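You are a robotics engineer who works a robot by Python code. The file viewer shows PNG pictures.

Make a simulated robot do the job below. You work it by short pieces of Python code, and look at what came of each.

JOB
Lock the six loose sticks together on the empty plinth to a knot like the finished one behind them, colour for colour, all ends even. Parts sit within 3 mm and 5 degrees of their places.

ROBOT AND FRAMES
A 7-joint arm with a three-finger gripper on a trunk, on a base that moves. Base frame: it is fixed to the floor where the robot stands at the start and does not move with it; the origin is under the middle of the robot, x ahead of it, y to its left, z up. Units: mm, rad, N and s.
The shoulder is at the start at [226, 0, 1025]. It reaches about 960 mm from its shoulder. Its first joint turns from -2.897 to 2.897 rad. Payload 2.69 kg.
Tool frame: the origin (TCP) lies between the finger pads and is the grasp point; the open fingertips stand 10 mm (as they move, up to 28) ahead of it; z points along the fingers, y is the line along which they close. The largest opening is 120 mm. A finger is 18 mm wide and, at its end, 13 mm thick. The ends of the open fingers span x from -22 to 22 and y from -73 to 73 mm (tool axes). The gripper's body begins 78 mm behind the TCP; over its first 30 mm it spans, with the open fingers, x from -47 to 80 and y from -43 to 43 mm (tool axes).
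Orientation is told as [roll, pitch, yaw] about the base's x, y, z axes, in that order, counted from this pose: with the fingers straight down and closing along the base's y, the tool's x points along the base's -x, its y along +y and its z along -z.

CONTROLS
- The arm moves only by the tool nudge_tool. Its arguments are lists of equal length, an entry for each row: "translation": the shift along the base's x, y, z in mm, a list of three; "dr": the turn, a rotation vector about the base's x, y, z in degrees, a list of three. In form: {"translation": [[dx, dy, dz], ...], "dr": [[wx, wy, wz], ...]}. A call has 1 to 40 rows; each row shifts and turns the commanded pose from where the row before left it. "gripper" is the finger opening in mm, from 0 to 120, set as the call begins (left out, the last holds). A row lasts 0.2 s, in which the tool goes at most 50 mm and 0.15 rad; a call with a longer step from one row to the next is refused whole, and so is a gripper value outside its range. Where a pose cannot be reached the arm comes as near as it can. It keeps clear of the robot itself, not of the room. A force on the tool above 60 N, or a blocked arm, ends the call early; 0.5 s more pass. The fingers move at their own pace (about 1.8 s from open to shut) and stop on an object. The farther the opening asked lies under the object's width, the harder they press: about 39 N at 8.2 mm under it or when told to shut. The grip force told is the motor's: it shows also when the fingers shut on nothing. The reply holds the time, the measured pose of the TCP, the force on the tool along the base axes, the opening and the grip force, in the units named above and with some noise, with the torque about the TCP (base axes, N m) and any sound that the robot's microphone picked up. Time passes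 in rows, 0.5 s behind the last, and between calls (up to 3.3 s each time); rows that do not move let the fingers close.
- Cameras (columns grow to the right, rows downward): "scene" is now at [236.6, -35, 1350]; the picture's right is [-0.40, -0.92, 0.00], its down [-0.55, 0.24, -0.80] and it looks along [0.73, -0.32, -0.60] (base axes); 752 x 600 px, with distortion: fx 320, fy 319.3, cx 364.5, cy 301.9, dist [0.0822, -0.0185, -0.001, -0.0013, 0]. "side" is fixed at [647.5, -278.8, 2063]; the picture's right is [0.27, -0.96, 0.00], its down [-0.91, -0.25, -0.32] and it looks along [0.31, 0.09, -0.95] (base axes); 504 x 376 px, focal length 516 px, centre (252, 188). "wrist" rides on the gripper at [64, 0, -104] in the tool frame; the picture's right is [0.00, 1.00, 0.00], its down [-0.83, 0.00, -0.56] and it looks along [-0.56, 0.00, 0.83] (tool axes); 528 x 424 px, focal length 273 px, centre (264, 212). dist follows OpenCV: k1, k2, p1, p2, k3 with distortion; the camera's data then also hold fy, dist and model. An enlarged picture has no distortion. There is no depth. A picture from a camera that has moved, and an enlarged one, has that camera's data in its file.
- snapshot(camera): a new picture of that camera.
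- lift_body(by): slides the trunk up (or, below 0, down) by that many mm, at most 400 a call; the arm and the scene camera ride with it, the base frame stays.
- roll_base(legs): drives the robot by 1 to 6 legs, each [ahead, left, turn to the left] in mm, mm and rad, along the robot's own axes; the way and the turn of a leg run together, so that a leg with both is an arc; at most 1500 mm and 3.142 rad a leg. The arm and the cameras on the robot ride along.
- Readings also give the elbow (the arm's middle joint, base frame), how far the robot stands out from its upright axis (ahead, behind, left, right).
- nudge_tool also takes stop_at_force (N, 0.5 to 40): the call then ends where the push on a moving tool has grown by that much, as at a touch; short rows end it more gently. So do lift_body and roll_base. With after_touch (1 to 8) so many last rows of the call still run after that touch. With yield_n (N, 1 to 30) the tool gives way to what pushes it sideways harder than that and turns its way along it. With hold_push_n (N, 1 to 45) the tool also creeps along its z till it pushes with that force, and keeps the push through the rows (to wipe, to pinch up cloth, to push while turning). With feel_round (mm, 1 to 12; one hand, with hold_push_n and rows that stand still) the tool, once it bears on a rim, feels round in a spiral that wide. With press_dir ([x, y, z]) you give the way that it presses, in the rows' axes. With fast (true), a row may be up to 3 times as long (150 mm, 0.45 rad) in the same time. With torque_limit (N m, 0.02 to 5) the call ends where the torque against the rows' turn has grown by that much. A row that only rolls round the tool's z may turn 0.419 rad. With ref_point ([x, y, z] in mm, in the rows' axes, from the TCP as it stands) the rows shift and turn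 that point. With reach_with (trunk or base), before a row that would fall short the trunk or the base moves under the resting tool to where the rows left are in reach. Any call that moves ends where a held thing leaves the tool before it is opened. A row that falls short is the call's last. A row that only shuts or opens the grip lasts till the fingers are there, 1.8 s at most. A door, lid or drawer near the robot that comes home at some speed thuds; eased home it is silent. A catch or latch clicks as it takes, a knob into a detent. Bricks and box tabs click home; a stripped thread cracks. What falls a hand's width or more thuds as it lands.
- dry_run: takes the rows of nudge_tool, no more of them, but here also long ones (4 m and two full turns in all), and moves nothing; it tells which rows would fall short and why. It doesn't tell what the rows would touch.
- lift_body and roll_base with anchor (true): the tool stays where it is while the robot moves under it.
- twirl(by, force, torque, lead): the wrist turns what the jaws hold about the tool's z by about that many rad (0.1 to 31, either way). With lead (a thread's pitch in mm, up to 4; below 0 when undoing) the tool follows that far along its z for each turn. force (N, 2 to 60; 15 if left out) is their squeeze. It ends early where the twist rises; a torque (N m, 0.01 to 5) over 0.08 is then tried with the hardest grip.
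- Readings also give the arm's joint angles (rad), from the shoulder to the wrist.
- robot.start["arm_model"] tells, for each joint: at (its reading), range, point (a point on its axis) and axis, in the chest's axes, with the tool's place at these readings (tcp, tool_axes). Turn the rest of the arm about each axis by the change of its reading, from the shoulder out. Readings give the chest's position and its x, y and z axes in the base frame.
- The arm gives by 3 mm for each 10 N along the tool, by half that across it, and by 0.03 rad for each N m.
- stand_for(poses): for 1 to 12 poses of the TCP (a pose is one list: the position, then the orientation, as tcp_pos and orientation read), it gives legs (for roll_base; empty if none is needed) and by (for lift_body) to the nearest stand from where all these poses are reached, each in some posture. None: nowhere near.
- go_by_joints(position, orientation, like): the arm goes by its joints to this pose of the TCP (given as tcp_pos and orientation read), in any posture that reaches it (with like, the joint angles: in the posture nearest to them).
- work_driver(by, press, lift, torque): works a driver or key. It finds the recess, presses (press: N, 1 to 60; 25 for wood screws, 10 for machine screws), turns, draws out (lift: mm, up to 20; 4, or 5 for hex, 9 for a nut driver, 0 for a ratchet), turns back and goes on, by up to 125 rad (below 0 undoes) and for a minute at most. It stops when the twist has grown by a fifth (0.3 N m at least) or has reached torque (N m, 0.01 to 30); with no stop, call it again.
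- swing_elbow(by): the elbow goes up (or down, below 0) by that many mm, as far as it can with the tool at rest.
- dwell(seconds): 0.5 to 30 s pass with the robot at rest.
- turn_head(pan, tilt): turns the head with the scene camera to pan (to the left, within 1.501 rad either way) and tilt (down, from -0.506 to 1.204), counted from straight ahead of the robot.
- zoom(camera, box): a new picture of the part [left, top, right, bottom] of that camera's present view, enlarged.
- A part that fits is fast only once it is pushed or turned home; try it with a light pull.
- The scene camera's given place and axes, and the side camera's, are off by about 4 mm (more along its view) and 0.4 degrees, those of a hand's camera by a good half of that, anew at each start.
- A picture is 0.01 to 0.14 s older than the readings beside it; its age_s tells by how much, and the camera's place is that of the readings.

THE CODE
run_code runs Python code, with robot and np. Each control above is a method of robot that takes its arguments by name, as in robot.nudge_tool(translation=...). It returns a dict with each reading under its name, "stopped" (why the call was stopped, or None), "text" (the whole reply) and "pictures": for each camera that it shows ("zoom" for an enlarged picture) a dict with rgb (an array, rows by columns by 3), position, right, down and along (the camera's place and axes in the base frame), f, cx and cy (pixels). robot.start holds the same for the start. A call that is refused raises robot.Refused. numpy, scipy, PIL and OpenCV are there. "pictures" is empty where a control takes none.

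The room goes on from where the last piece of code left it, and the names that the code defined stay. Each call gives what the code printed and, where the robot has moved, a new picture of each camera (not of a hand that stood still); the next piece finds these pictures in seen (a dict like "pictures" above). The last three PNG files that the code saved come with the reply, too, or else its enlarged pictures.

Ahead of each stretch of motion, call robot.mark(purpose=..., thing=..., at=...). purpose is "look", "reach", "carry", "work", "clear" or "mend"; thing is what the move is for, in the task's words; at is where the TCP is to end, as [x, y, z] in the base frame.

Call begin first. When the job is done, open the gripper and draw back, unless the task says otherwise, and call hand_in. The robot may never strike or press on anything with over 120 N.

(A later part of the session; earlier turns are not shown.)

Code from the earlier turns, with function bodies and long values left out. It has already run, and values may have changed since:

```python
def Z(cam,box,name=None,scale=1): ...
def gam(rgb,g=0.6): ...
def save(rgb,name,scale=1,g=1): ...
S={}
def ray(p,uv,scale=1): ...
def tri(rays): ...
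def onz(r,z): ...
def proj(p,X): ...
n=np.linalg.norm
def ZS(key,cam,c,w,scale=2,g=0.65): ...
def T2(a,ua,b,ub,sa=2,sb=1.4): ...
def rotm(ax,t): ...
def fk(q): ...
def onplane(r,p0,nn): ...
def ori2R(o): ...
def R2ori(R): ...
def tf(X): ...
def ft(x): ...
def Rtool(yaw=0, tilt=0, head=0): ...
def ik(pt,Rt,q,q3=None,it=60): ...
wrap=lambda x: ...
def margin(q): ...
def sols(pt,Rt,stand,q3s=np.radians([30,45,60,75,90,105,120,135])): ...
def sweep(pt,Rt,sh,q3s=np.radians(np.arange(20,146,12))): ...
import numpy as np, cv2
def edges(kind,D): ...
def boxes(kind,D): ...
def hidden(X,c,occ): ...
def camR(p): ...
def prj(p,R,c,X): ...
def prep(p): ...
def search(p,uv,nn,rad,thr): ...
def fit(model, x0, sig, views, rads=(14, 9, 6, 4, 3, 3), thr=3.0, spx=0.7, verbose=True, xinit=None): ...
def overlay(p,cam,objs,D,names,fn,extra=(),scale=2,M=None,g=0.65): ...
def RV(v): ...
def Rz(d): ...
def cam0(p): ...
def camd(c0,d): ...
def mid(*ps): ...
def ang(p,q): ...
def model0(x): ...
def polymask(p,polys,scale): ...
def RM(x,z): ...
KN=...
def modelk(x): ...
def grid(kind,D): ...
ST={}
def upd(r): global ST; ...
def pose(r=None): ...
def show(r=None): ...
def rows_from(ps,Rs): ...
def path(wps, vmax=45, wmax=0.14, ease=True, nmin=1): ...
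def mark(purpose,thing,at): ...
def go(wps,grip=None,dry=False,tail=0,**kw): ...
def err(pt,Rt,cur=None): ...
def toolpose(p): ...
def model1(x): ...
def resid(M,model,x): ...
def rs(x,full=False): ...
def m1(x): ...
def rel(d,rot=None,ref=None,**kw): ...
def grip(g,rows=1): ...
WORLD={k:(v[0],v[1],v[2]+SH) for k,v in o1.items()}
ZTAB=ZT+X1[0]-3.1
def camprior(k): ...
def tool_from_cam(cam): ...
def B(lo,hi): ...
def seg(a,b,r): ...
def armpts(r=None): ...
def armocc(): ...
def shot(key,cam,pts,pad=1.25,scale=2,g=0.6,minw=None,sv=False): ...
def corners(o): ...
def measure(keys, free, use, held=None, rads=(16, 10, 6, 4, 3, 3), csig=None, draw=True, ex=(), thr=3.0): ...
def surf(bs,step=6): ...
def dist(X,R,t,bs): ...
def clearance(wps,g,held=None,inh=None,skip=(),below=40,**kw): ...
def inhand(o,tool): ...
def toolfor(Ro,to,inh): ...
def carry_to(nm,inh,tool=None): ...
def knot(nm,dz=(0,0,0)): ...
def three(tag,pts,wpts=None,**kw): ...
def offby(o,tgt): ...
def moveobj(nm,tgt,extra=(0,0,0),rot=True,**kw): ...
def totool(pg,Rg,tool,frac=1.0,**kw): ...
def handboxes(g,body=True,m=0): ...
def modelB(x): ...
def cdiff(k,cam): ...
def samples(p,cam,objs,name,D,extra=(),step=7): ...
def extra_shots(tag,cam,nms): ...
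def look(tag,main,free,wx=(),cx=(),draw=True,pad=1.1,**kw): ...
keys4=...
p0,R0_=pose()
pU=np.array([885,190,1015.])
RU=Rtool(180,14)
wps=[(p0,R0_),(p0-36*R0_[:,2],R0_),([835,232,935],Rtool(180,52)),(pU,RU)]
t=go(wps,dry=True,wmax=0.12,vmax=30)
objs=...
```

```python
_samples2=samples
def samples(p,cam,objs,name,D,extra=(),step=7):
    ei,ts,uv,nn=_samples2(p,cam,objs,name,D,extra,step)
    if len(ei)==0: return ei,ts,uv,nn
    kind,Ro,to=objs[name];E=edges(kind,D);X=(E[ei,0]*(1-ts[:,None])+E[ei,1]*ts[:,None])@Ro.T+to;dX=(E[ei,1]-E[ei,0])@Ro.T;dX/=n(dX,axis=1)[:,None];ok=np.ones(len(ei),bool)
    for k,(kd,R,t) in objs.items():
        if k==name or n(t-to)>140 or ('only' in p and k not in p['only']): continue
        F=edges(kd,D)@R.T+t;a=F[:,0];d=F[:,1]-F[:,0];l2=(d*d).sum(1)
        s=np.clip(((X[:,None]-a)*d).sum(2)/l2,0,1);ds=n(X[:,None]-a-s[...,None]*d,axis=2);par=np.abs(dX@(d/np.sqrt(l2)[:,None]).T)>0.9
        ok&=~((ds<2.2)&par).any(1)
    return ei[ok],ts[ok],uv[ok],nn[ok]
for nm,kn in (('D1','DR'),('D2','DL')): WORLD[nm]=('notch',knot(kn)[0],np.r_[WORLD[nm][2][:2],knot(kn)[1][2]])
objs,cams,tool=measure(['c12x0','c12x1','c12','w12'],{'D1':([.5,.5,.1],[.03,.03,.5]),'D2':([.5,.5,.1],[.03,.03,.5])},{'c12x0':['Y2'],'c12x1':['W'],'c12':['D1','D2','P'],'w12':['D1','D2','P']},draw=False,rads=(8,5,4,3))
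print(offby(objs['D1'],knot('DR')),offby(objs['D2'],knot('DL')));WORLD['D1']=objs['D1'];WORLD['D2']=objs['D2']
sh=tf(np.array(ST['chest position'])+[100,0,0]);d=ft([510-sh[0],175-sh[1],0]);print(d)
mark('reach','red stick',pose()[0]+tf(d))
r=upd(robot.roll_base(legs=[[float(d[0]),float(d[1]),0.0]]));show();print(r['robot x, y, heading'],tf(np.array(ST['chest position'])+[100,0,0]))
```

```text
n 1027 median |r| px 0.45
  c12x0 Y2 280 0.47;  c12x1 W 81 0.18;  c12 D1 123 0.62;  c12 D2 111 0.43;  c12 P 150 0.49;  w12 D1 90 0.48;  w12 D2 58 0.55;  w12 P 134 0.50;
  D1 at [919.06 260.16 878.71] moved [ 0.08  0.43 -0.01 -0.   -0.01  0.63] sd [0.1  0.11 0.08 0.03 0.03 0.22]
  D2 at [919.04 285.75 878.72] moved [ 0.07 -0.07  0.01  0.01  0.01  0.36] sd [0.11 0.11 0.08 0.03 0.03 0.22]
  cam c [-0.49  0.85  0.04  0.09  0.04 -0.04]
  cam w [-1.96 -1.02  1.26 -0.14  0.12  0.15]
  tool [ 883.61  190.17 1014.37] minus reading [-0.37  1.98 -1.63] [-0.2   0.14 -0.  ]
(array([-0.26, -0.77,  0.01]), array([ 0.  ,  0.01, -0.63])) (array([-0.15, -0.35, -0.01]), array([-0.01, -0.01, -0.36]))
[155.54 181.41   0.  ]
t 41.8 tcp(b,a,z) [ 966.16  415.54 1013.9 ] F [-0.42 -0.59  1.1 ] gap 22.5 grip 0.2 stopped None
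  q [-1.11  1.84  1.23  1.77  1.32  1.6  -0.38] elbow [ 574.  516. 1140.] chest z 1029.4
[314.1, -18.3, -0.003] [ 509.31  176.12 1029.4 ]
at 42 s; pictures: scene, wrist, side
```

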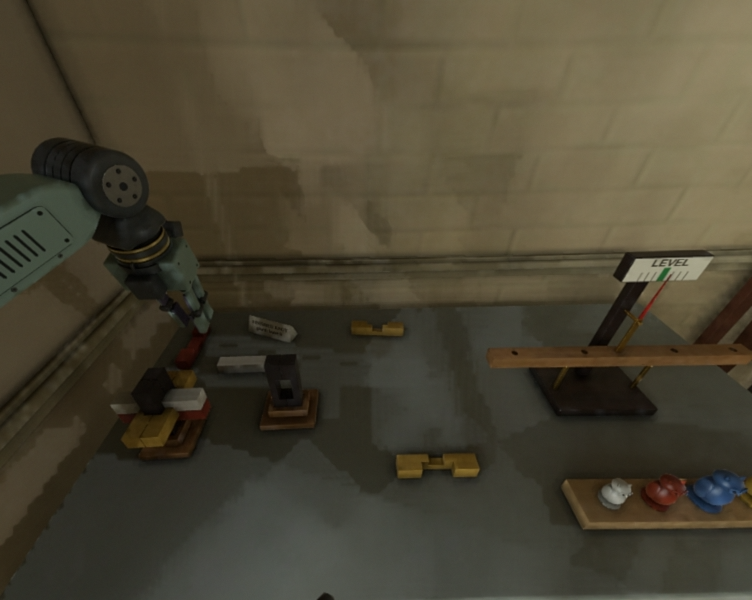

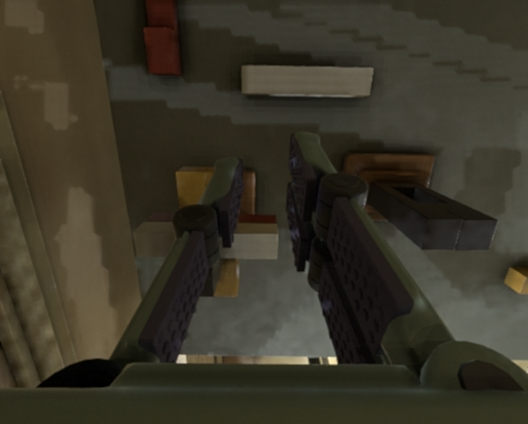

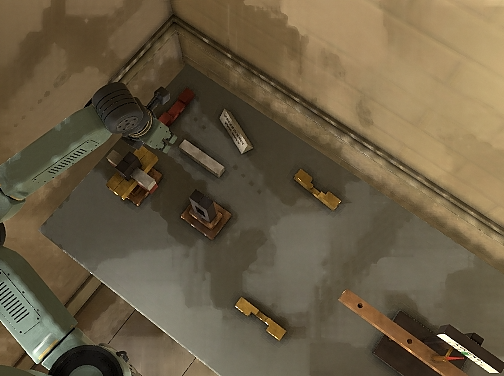

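```python
WALLS=(np.eye(3),np.zeros(3),[B([-500,622,0],[1400,800,2500]),B([1252,-2000,0],[1400,800,2500])])
_hb=handboxes
def handboxes(g,body=True,m=0):
    return _hb(g,body,m)+([B([70,-16-m,-126],[90+m,16+m,-108])] if body else [])
objs,cams,tool=look('13',['D1','D2','P'],{'D1':([.5,.5,.1],[.03,.03,.5]),'D2':([.5,.5,.1],[.03,.03,.5])},cx=[['Y2'],['W'],['Y1']],wx=[['W']],draw=True,csig={'c':[2,2,2,.2,.2,.2]})
print(offby(objs['D1'],knot('DR')),offby(objs['D2'],knot('DL')));WORLD['D1']=objs['D1'];WORLD['D2']=objs['D2']
kind,Ro,to=WORLD['R'];yaw=np.degrees(np.arctan2(Ro[1,0],Ro[0,0]))
Rg=Rtool(180+yaw,6,yaw);tipc=to+Ro[:,0]*52;tipc[2]=ZTAB+22.5*np.sin(np.radians(6))+3
pg=tipc-28*Rg[:,2];pre=pg-42*Rg[:,2];print(pg,pre)
p0,R0_=pose()
wps=[(p0,R0_),([1085,490,965],Rtool(180,10)),(pre,Rg)]
clearance(wps+[(pg,Rg)],46,below=70);t=go(wps,dry=True)
```

```text
n 1741 median |r| px 0.40
  w13x0 W 207 0.83;  c13x0 Y2 310 0.42;  c13x1 W 128 0.21;  c13x2 Y1 179 0.27;  s13 D1 61 0.42;  s13 D2 54 0.18;  s13 P 119 0.18;  c13 D1 124 0.55;  c13 D2 112 0.49;  c13 P 160 0.39;  w13 D1 116 0.34;  w13 D2 81 0.46;  w13 P 90 0.51;
  D1 at [918.93 259.8  878.61] moved [-0.13 -0.37 -0.1   0.01 -0.02  0.2 ] sd [0.06 0.07 0.07 0.03 0.03 0.19]
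  D2 at [919.19 285.69 878.68] moved [ 0.14 -0.06 -0.04  0.02 -0.01 -0.35] sd [0.06 0.07 0.08 0.03 0.03 0.18]
  cam c [-0.92 -0.45  0.25  0.01  0.01 -0.01]
  cam s [ 0.02 -0.02  0.    0.    0.    0.  ]
  cam w [-1.25 -1.6   0.   -0.11  0.25 -0.07]
  tool [ 964.18  417.34 1015.17] minus reading [-1.98  1.8   1.27] [-0.16  0.1   0.18]
(array([-0.13, -0.4 ,  0.1 ]), array([-0.01,  0.03, -0.84])) (array([-0.29, -0.3 ,  0.04]), array([-0.03,  0.  , -0.01]))
[1152.59  521.2   833.16] [1148.2   521.2   874.93]
  clear hand ['R 10.7@29/31', 'FDR 65.5@0/31', 'sign 40.2@31/31', 'room 21.2@31/31']
8 rows: every row is in reach
at 42 s; pictures: scene, wrist, side, o_s13.png, o_c13.png, o_w13.png
```

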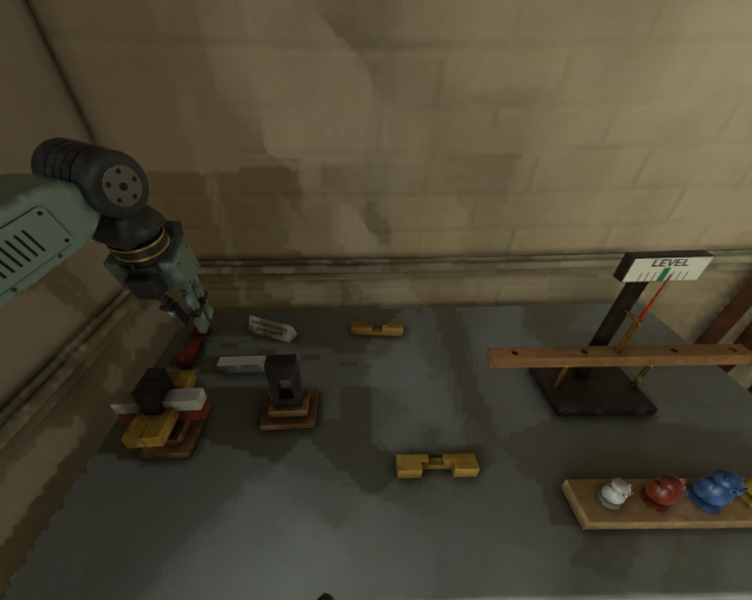

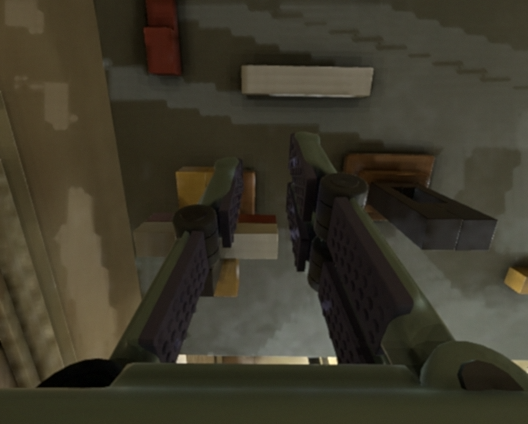

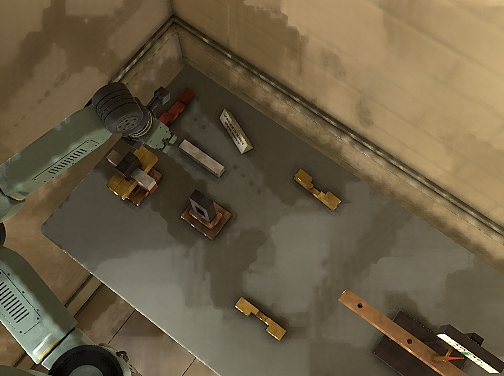

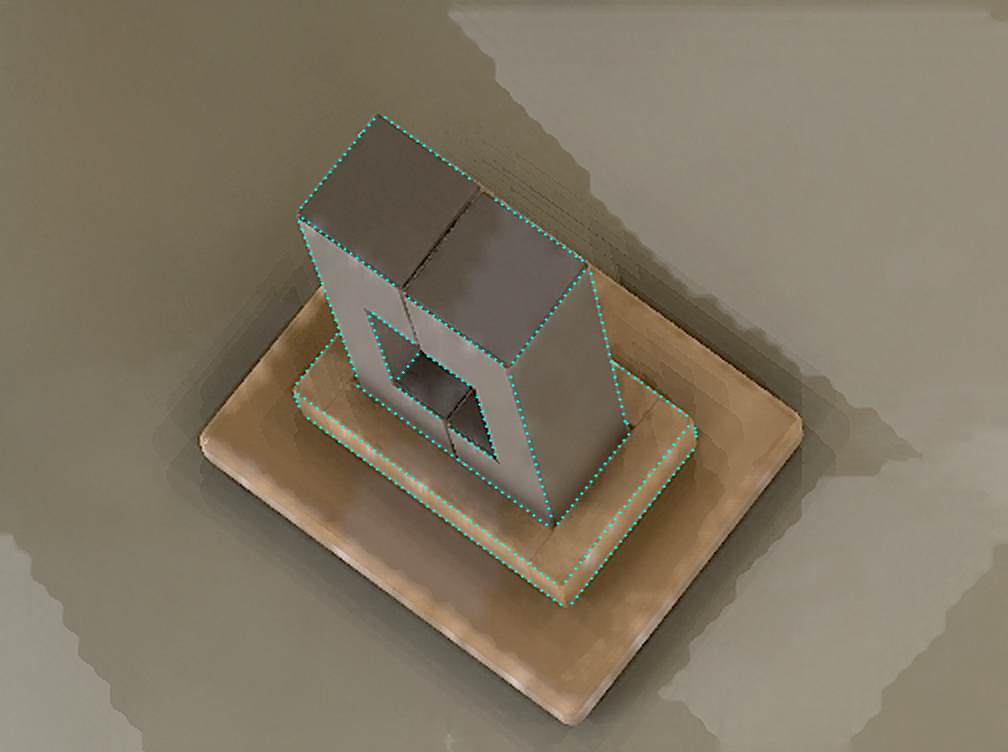

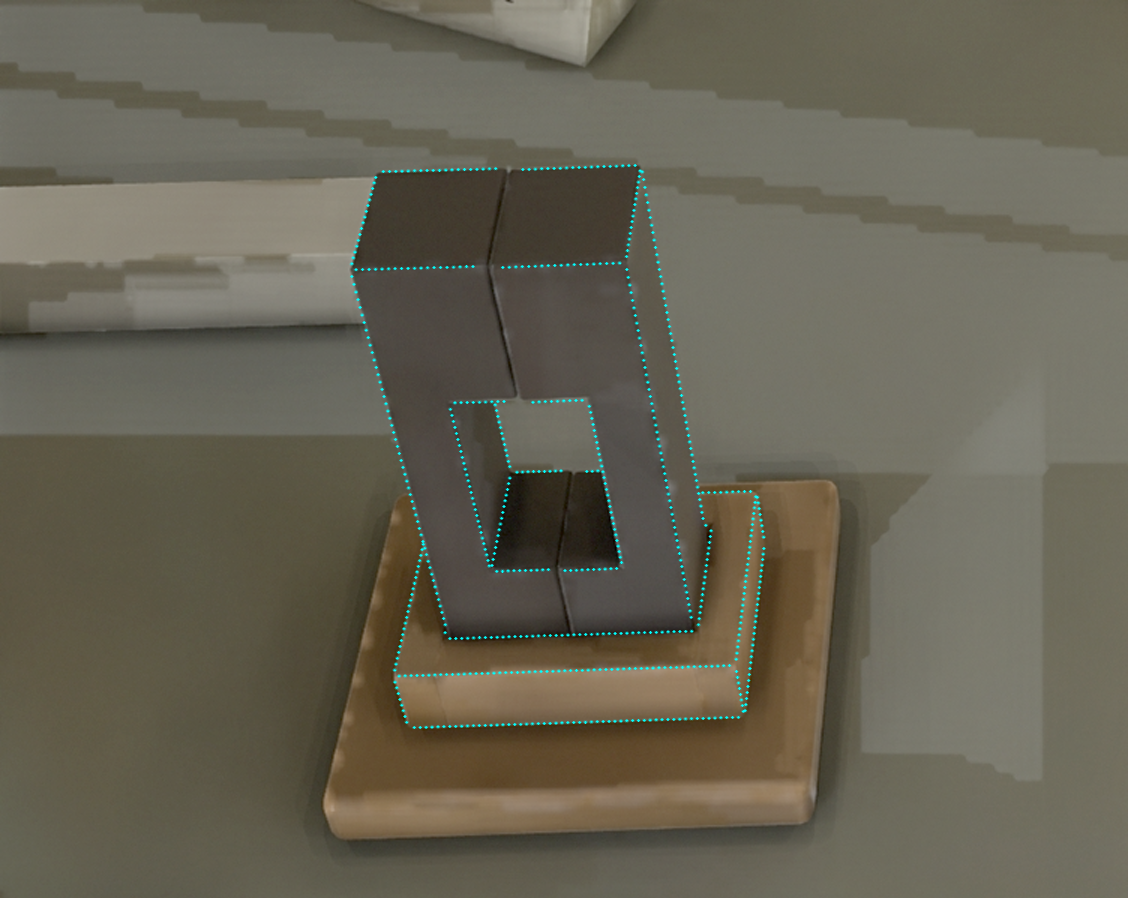

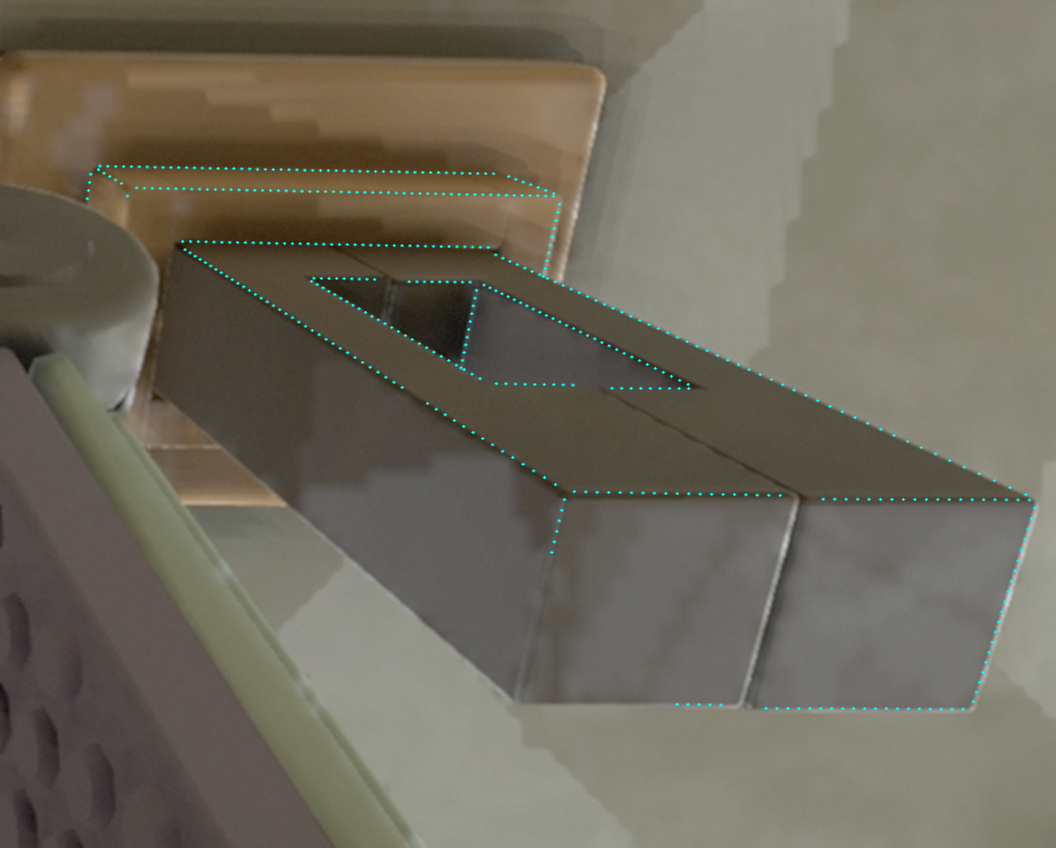

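```python
mark('reach','red stick',pre)
r=go(wps,grip=46);err(pre,Rg)
objs,cams,tool=look('14',['R'],{'R':([.3,.3,.05],[.03,.03,.2])},cx=[['D1','D2','P'],['W']],pad=1.3)
```

```text
t 44.0 tcp(b,a,z) [1145.76  520.8   876.  ] F [-0.07  0.19 -0.4 ] gap 45.5 grip 0.1 stopped None
  q [-0.46  1.68  1.55  0.62  1.5   1.57  0.2 ] elbow [ 779.  414. 1071.] chest z 1029.5
{"joints allow a turn about the tool's z of": [2.793, -3.142]}
  off target [-2.44 -0.4   1.07] [-0.17 -0.02 -0.07]
n 946 median |r| px 0.43
  c14x0 D1 125 0.45;  c14x0 D2 112 0.51;  c14x0 P 161 0.37;  c14x1 W 128 0.24;  s14 R 122 0.39;  c14 R 154 0.60;  w14 R 144 0.53;
  R at [1103.59  521.12  812.56] moved [ 0.07 -0.04  0.    0.    0.01 -0.04] sd [0.1  0.1  0.05 0.03 0.03 0.07]
  cam c [-1.01  0.12  0.02  0.07  0.02 -0.04]
  cam s [ 0.01  0.    0.   -0.    0.    0.  ]
  cam w [-0.53 -1.06  0.2  -0.22 -0.09 -0.01]
  tool [1147.59  522.62  876.94] minus reading [1.82 1.82 0.94] [0.17 0.24 0.11]
at 44 s; pictures: scene, wrist, side, o_s14.png, o_c14.png, o_w14.png
```

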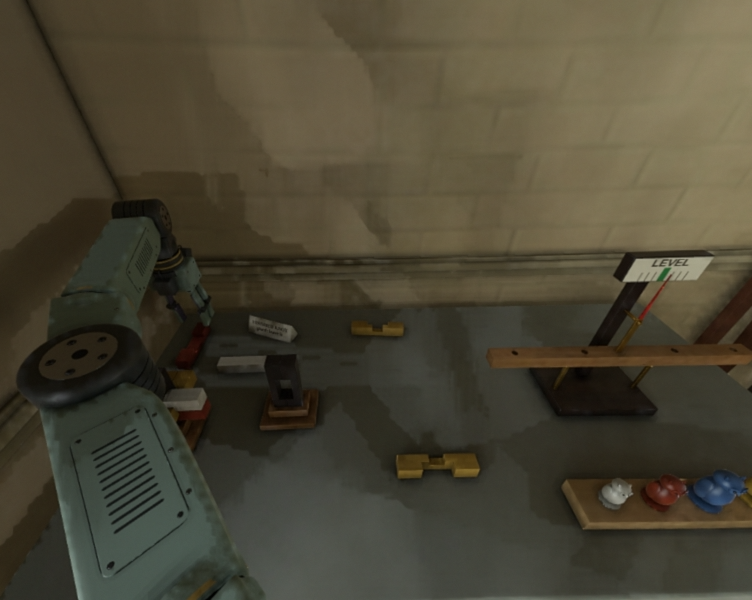

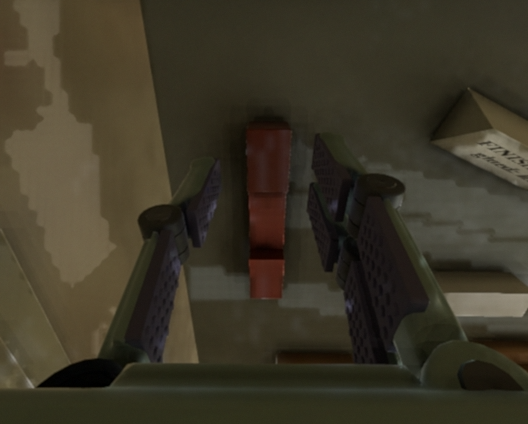

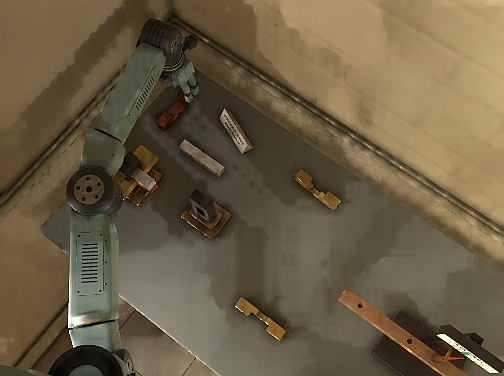

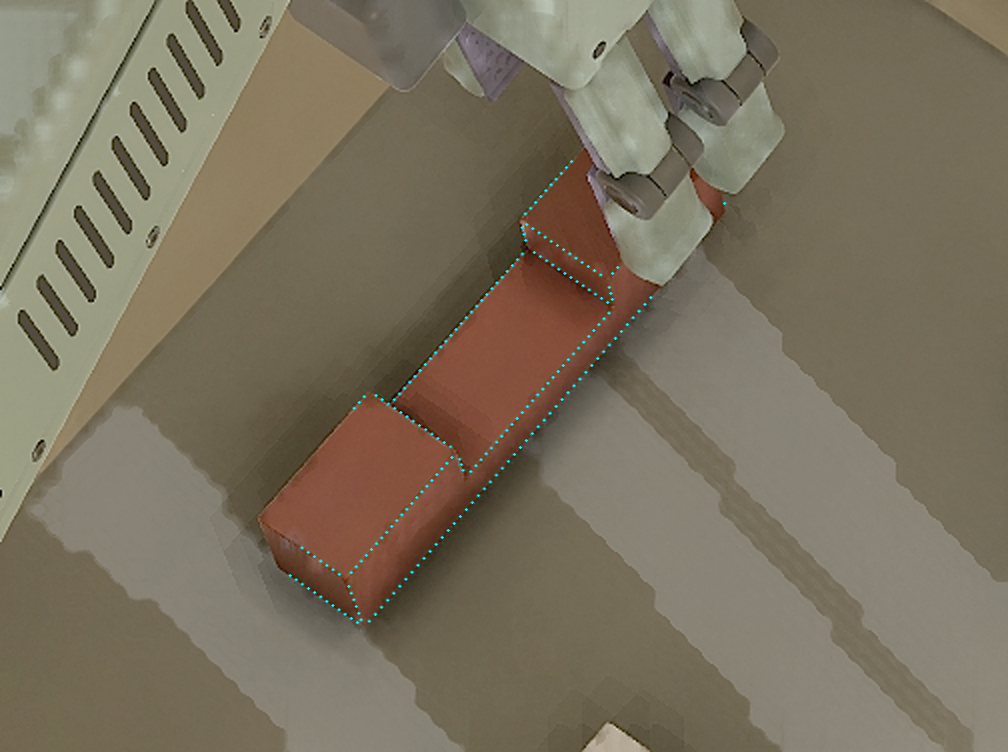

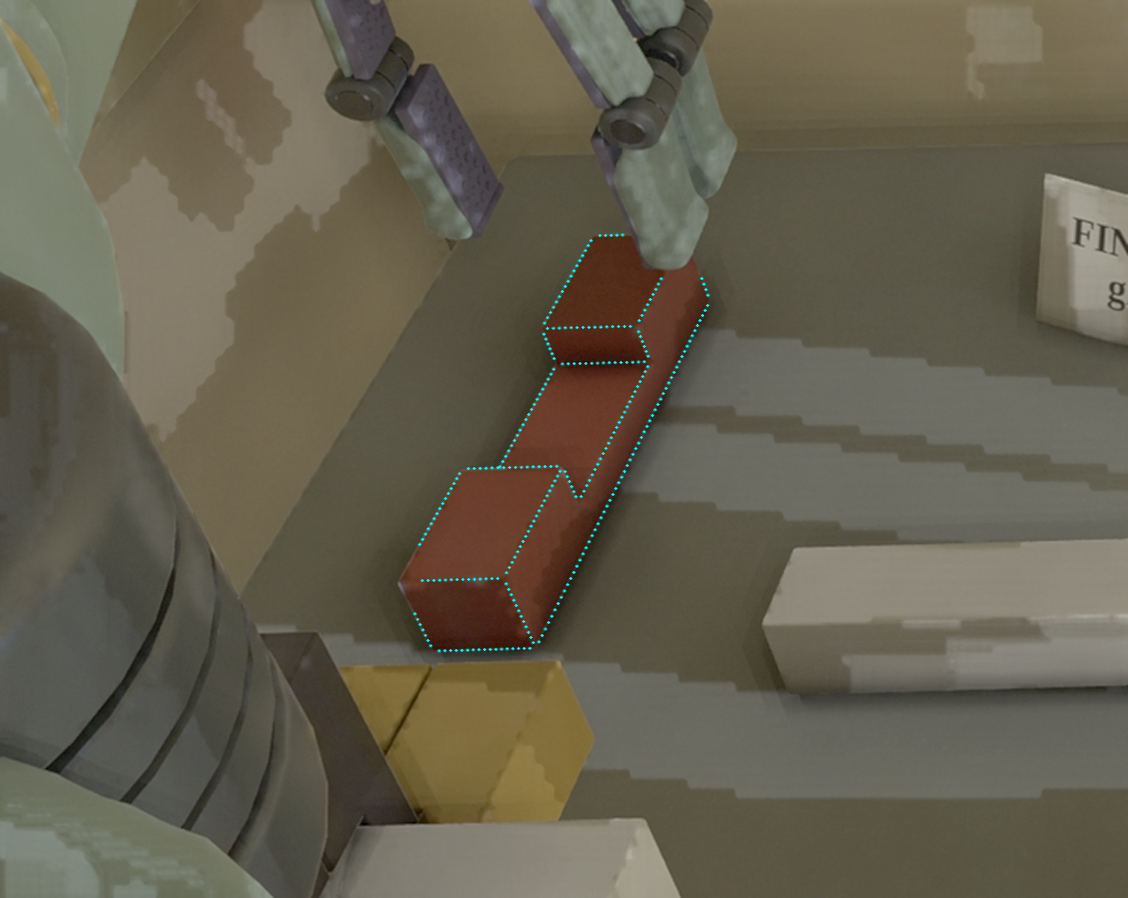

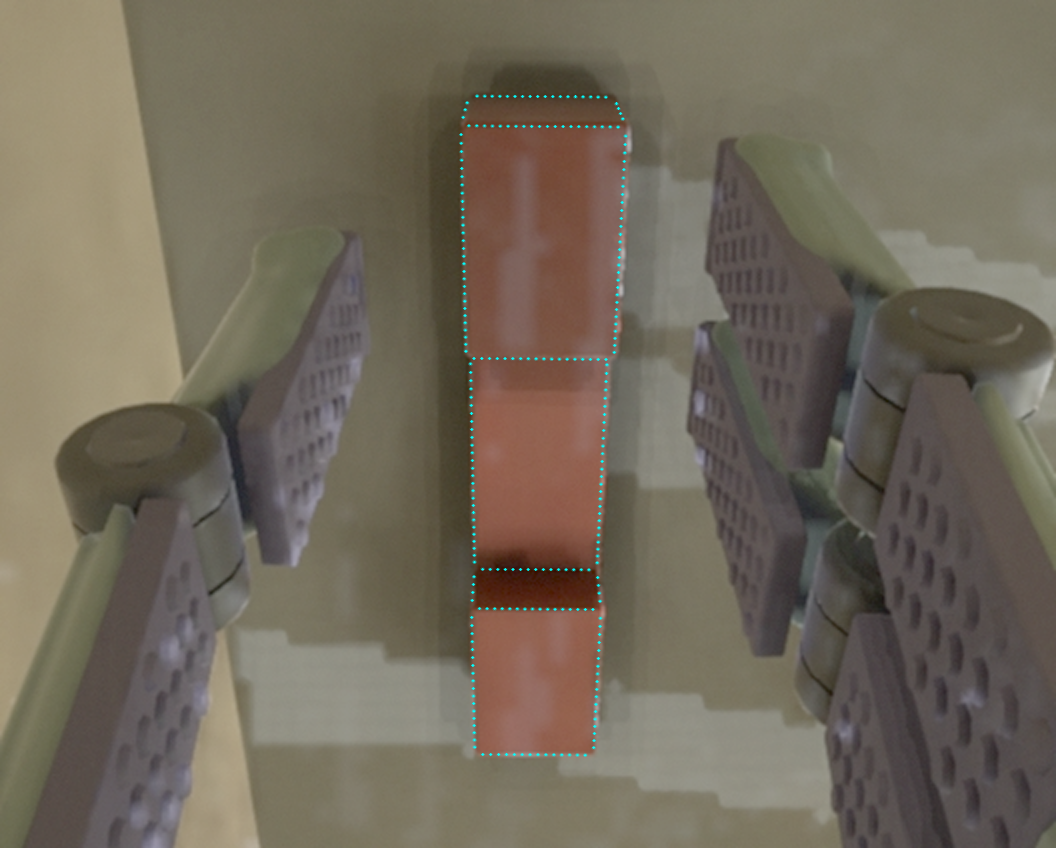

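```python
mark('reach','red stick',pg)
r=totool(pg,Rg,tool,0.5,vmax=12,stop_at_force=4)
if not r['stopped']:
    grip(16)
objs,cams,tool=look('15',['R'],{'R':([1,1,.2],[.3,.2,1])},cx=[['D1','D2','P'],['W']],pad=1.3,draw=False)
WORLD['R']=objs['R'];INH=inhand(objs['R'],tool);print(INH)
def mid_dark(): return (WORLD['D1'][2]+WORLD['D2'][2])/2
print(mid_dark())
def seat(nm,dz=(0,0,0),yaw=0.0):
    kind,Rl,t=KN[nm];return Rz(yaw)@Rl,mid_dark()+Rz(yaw)@(np.array(t,float)+np.array(dz,float))
KN['R']=('notch',np.eye(3),[0,0,-13.9])
Ro,to=seat('R',[65+12.6+8,0,7]);pT,RTl=toolfor(Ro,to,INH);print(pT)
p0,R0_=pose()
wps=[(p0,R0_),(p0+[-4,-4,38],R0_),([1105,430,912],R0_),(pT+[14,35,10],RTl),(pT,RTl)]
clearance(wps,25,'R',INH);t=go(wps,dry=True,vmax=40)
save(S['w15']['rgb'],'w15',2,0.55)
```

```text
step [  5.01  -1.41 -43.78] [-0.   -0.11 -0.02]
t 46.2 tcp(b,a,z) [1152.11  520.45  831.7 ] F [ 0.35  0.78 -0.4 ] gap 45.5 grip 0.1 stopped None
  q [-0.45  1.62  1.57  0.62  1.51  1.51  0.2 ] elbow [ 781.  413. 1049.] chest z 1029.5
{"joints allow a turn about the tool's z of": [2.793, -3.142]}
t 47.2 tcp(b,a,z) [1152.11  520.45  831.7 ] F [ 0.17 -0.15  0.2 ] gap 25.6 grip 34.5 stopped None
  q [-0.45  1.62  1.57  0.62  1.51  1.51  0.2 ] elbow [ 781.  413. 1049.] chest z 1029.5
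n 832 median |r| px 0.40
  c15x0 D1 125 0.38;  c15x0 D2 111 0.52;  c15x0 P 162 0.35;  c15x1 W 127 0.20;  s15 R 80 0.36;  c15 R 98 0.47;  w15 R 129 0.79;
  R at [1103.48  521.52  812.67] moved [-0.04  0.36  0.11  0.04 -0.01  0.02] sd [0.15 0.14 0.17 0.21 0.13 0.1 ]
  cam c [-1.33 -0.05  0.23  0.05  0.05 -0.04]
  cam s [-0.   -0.01 -0.    0.   -0.    0.  ]
  cam w [-1.76 -2.57 -1.15 -0.16 -0.04  0.05]
  tool [1152.1   521.35  831.91] minus reading [-0.01  0.91  0.21] [0.23 0.11 0.08]
(array([[ 0.99, -0.  ,  0.1 ],
       [-0.  , -1.  , -0.  ],
       [ 0.1 ,  0.  , -0.99]]), array([-50.35,  -0.2 ,  14.13]))
[919.06 272.75 878.65]
[1053.28  272.53  890.98]
  clear hand ['W 38.9@32/32', 'sign 30.1@10/32', 'room 21.7@0/32']
  clear held ['D1 8.1@32/32', 'D2 7.9@32/32', 'P 27.6@32/32', 'FYN 37.3@16/32', 'sign 30.7@25/32']
10 rows: every row is in reach
at 47 s; pictures: scene, wrist, side, w15.png
```

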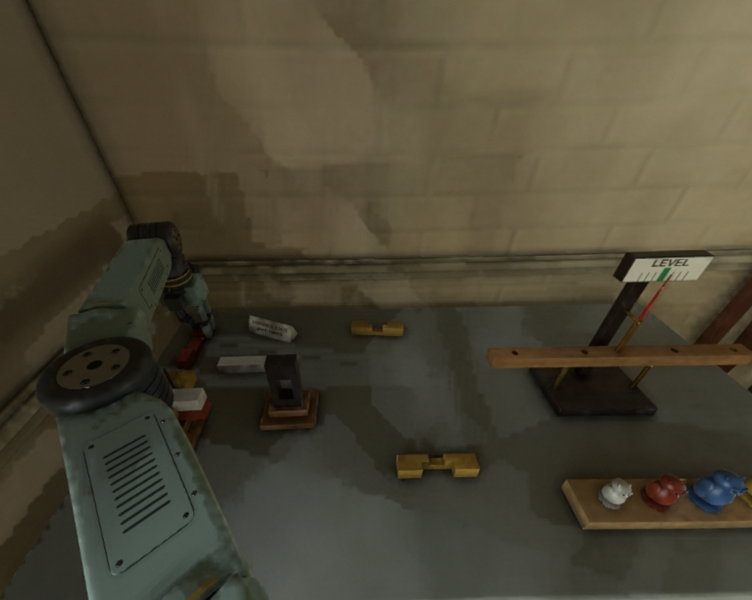

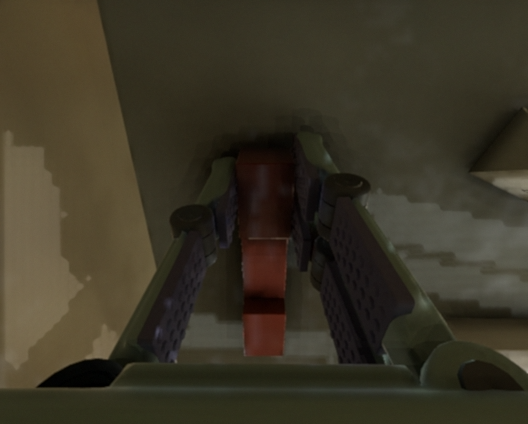

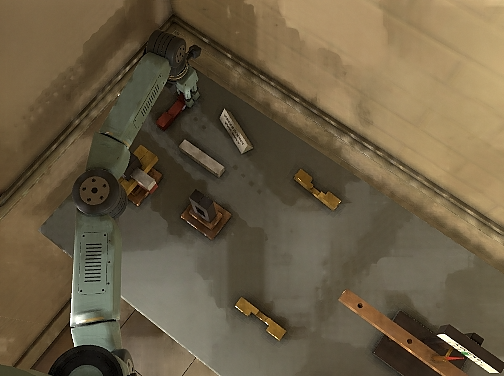

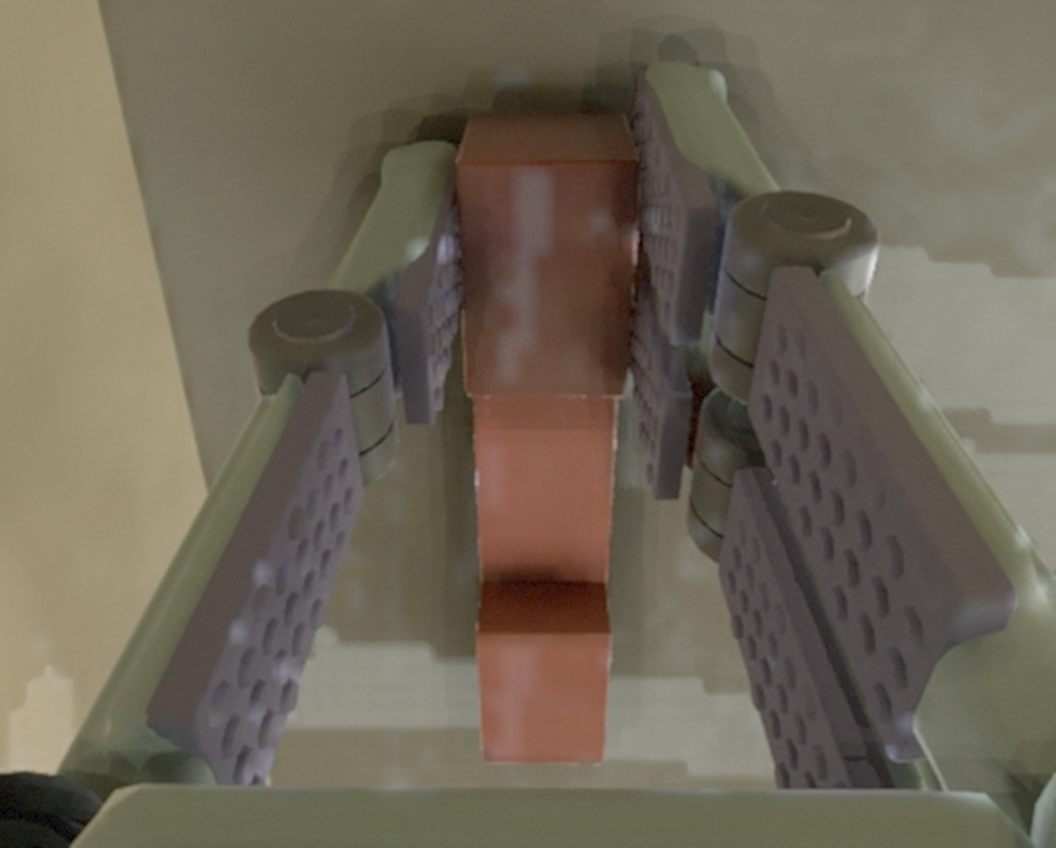

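```python
Ro,to=seat('R',[65+12.6+8,0,5]);pT,RTl=toolfor(Ro,to,INH)
wps=[(p0,R0_),(p0+[-4,-4,38],R0_),([1105,430,912],R0_),(pT+[14,35,10],RTl),(pT,RTl)]
mark('carry','red stick',pT)
r=go(wps,vmax=40);err(pT,RTl);carry_to('R',INH)
objs,cams,tool=look('16',['R','D1','D2','P'],{'R':(3,1)},cx=[['Y2'],['W'],['Y1']],wx=[['W']],pad=1.05)
WORLD['R']=objs['R'];print(offby(objs['R'],seat('R')),inhand(objs['R'],tool)[1])
```

```text
t 49.6 tcp(b,a,z) [1051.64  270.97  888.5 ] F [-0.45 -0.5  -0.6 ] gap 25.6 grip 34.7 stopped None
  q [-0.67  1.74  1.49  1.68  1.46  1.55 -0.66] elbow [ 723.  462. 1096.] chest z 1032.5
{"joints allow a turn about the tool's z of": [3.665, -2.443]}
  off target [-1.64 -1.56 -0.48] [-0.08 -0.11  0.01]
n 1780 median |r| px 0.38
  w16x0 W 199 0.31;  c16x0 Y2 311 0.47;  c16x1 W 127 0.28;  c16x2 Y1 179 0.25;  s16 R 82 0.22;  s16 D1 49 0.54;  s16 D2 43 0.26;  s16 P 94 0.24;  c16 R 91 0.23;  c16 D1 122 0.52;  c16 D2 111 0.52;  c16 P 160 0.46;  w16 R 136 0.96;  w16 D1 17 0.64;  w16 D2 20 0.25;  w16 P 39 0.61;
  R at [1003.18  271.74  870.17] moved [0.12 0.58 1.   0.33 0.17 0.11] sd [0.1  0.05 0.12 0.26 0.11 0.07]
  cam c [-0.72 -0.37  0.43  0.01 -0.   -0.01]
  cam s [ 0.03 -0.    0.    0.    0.    0.  ]
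  cam w [ 0.18 -2.69  0.35 -0.03 -0.07 -0.18]
  tool [1051.98  271.72  889.43] minus reading [0.34 0.75 0.93] [0.23 0.12 0.14]
(array([-84.12,   1.01,  -5.42]), array([-0.25, -0.06, -0.12])) [-50.53  -0.08  14.16]
at 50 s; pictures: scene, wrist, side, o_s16.png, o_c16.png, o_w16.png
```

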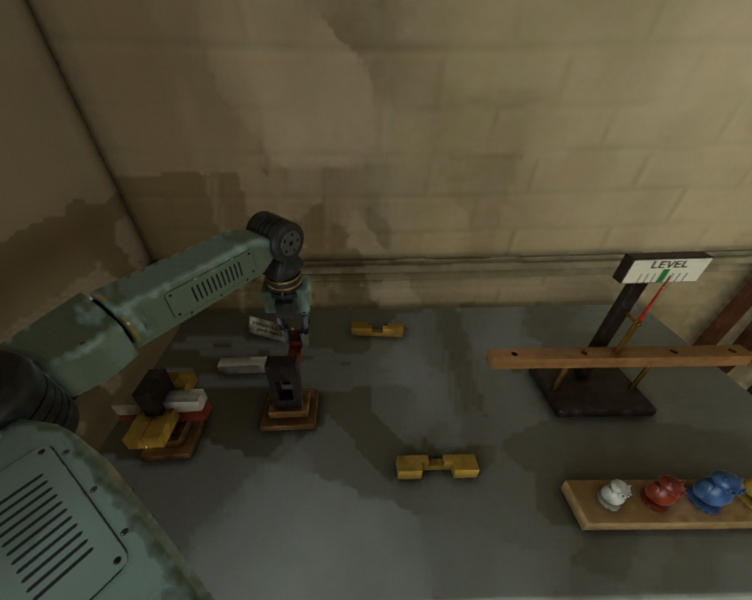

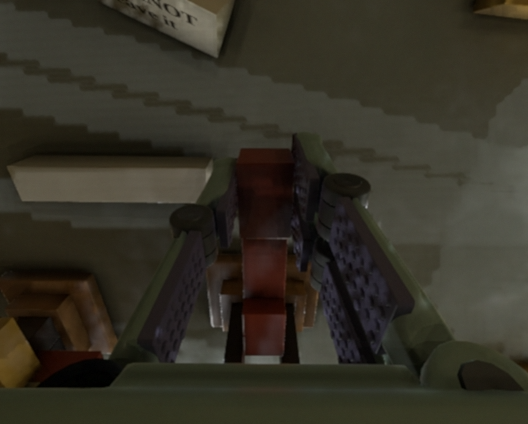

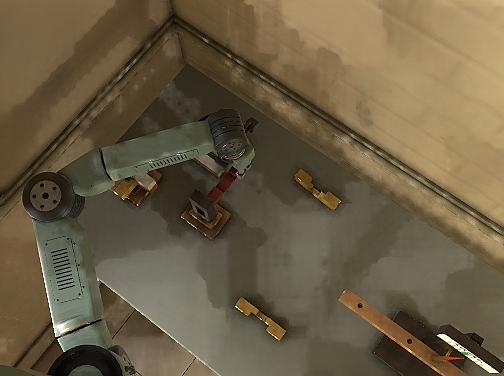

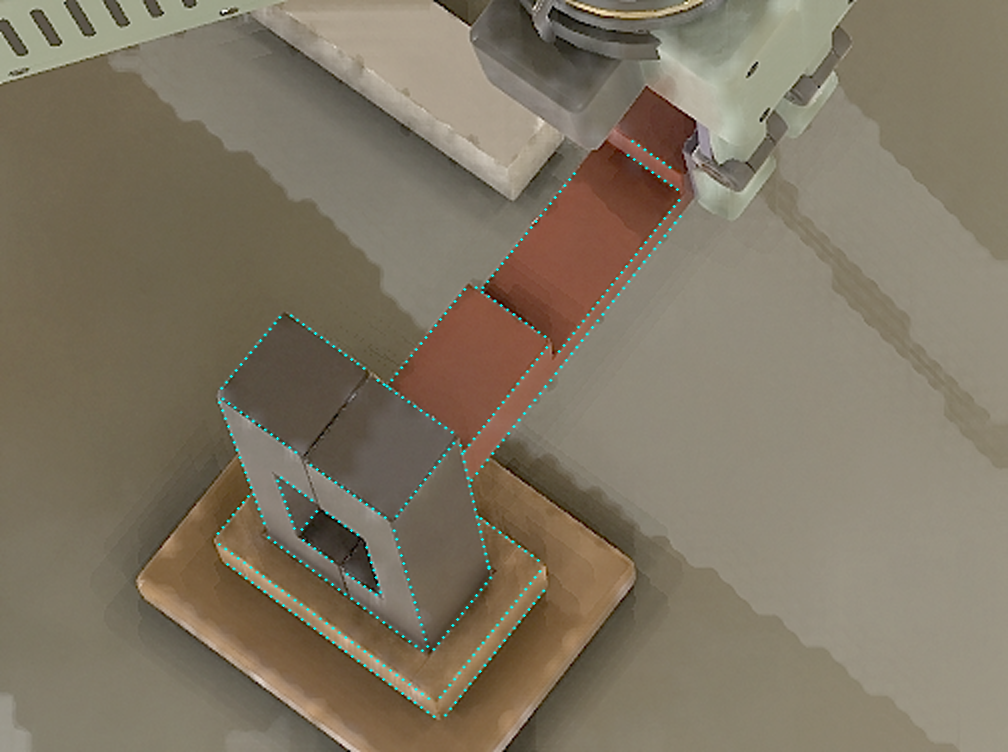

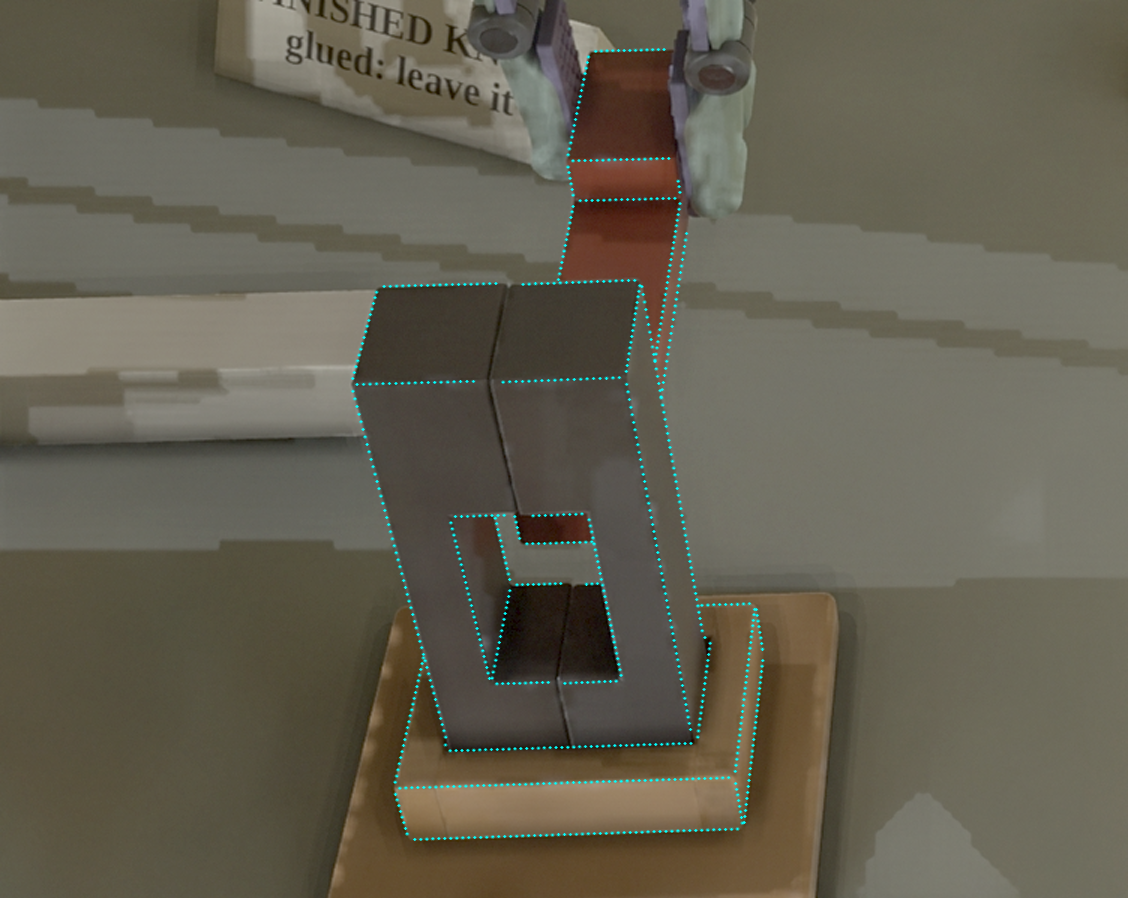

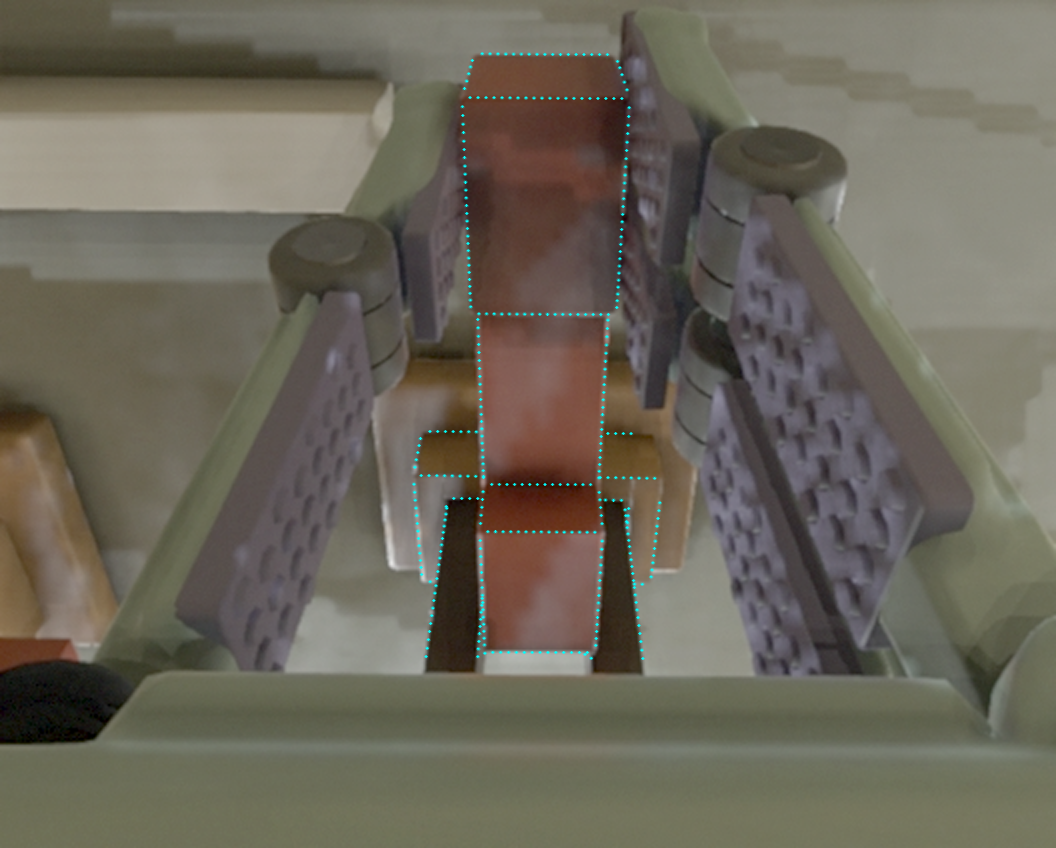

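```python
def slide(nm,tgts,**kw):
    o=WORLD[nm];p,R=pose();wps=[(p,R)]
    for tg in tgts:
        d,w=offby(o,tg);wps.append((p+d+(np.eye(3)-RV(w))@(o[2]-p),RV(w)@R))
    r=go(wps,**kw)
    WORLD[nm]=(o[0],RV(w)@o[1],o[2]+(d if not r['stopped'] else pose()[0]-p));return r
mark('work','red stick',pose()[0]+[-84,1,-3])
r=slide('R',[seat('R',[81.5,0,5.2]),seat('R',[0,0,2.5])],vmax=4,stop_at_force=3)
objs,cams,tool=look('17',['R','D1','D2','P'],{'R':(2,.7),'D1':(.4,.2),'D2':(.4,.2)},cx=[['Y2'],['W'],['Y1']],wx=[['W']],pad=1.05)
for k in ('R','D1','D2'): WORLD[k]=objs[k]
print(mid_dark(),offby(objs['R'],seat('R')))
```

```text
t 54.6 tcp(b,a,z) [968.78 272.26 886.5 ] F [ 0.24  0.2  -0.6 ] gap 25.6 grip 34.6 stopped None
  q [-0.87  1.74  1.45  1.98  1.44  1.53 -0.77] elbow [ 664.  499. 1099.] chest z 1032.5
{"joints allow a turn about the tool's z of": [3.665, -2.269]}
n 1636 median |r| px 0.39
  w17x0 W 191 0.85;  c17x0 Y2 311 0.46;  c17x1 W 124 0.19;  c17x2 Y1 179 0.27;  s17 R 88 0.24;  s17 D1 50 0.41;  s17 D2 26 0.26;  s17 P 87 0.21;  c17 R 128 0.36;  c17 D1 116 0.51;  c17 D2 75 0.67;  c17 P 112 0.36;  w17 R 102 0.57;  w17 D1 25 0.34;  w17 D2 22 0.31;
  R at [918.9  273.22 866.87] moved [-0.16  0.47 -0.38  0.23  0.17  0.19] sd [0.09 0.07 0.18 0.21 0.16 0.06]
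  D1 at [918.98 259.7  878.76] moved [ 0.05 -0.1   0.15  0.17 -0.05 -0.21] sd [0.12 0.08 0.16 0.08 0.11 0.15]
  D2 at [918.91 285.84 878.86] moved [-0.27  0.14  0.18  0.11 -0.07  0.09] sd [0.12 0.09 0.17 0.1  0.12 0.17]
  cam c [-0.64 -0.22  0.42  0.02 -0.01 -0.01]
  cam s [ 0.01 -0.01  0.    0.    0.    0.  ]
  cam w [ 0.56 -0.19  1.31  0.34 -0.19 -0.18]
  tool [967.51 273.05 885.5 ] minus reading [-1.26  0.79 -1.  ] [ 0.44 -0.37  0.16]
[918.95 272.77 878.81] (array([ 0.05, -0.45, -1.96]), array([-0.23, -0.17, -0.19]))
at 55 s; pictures: scene, wrist, side, o_s17.png, o_c17.png, o_w17.png
```

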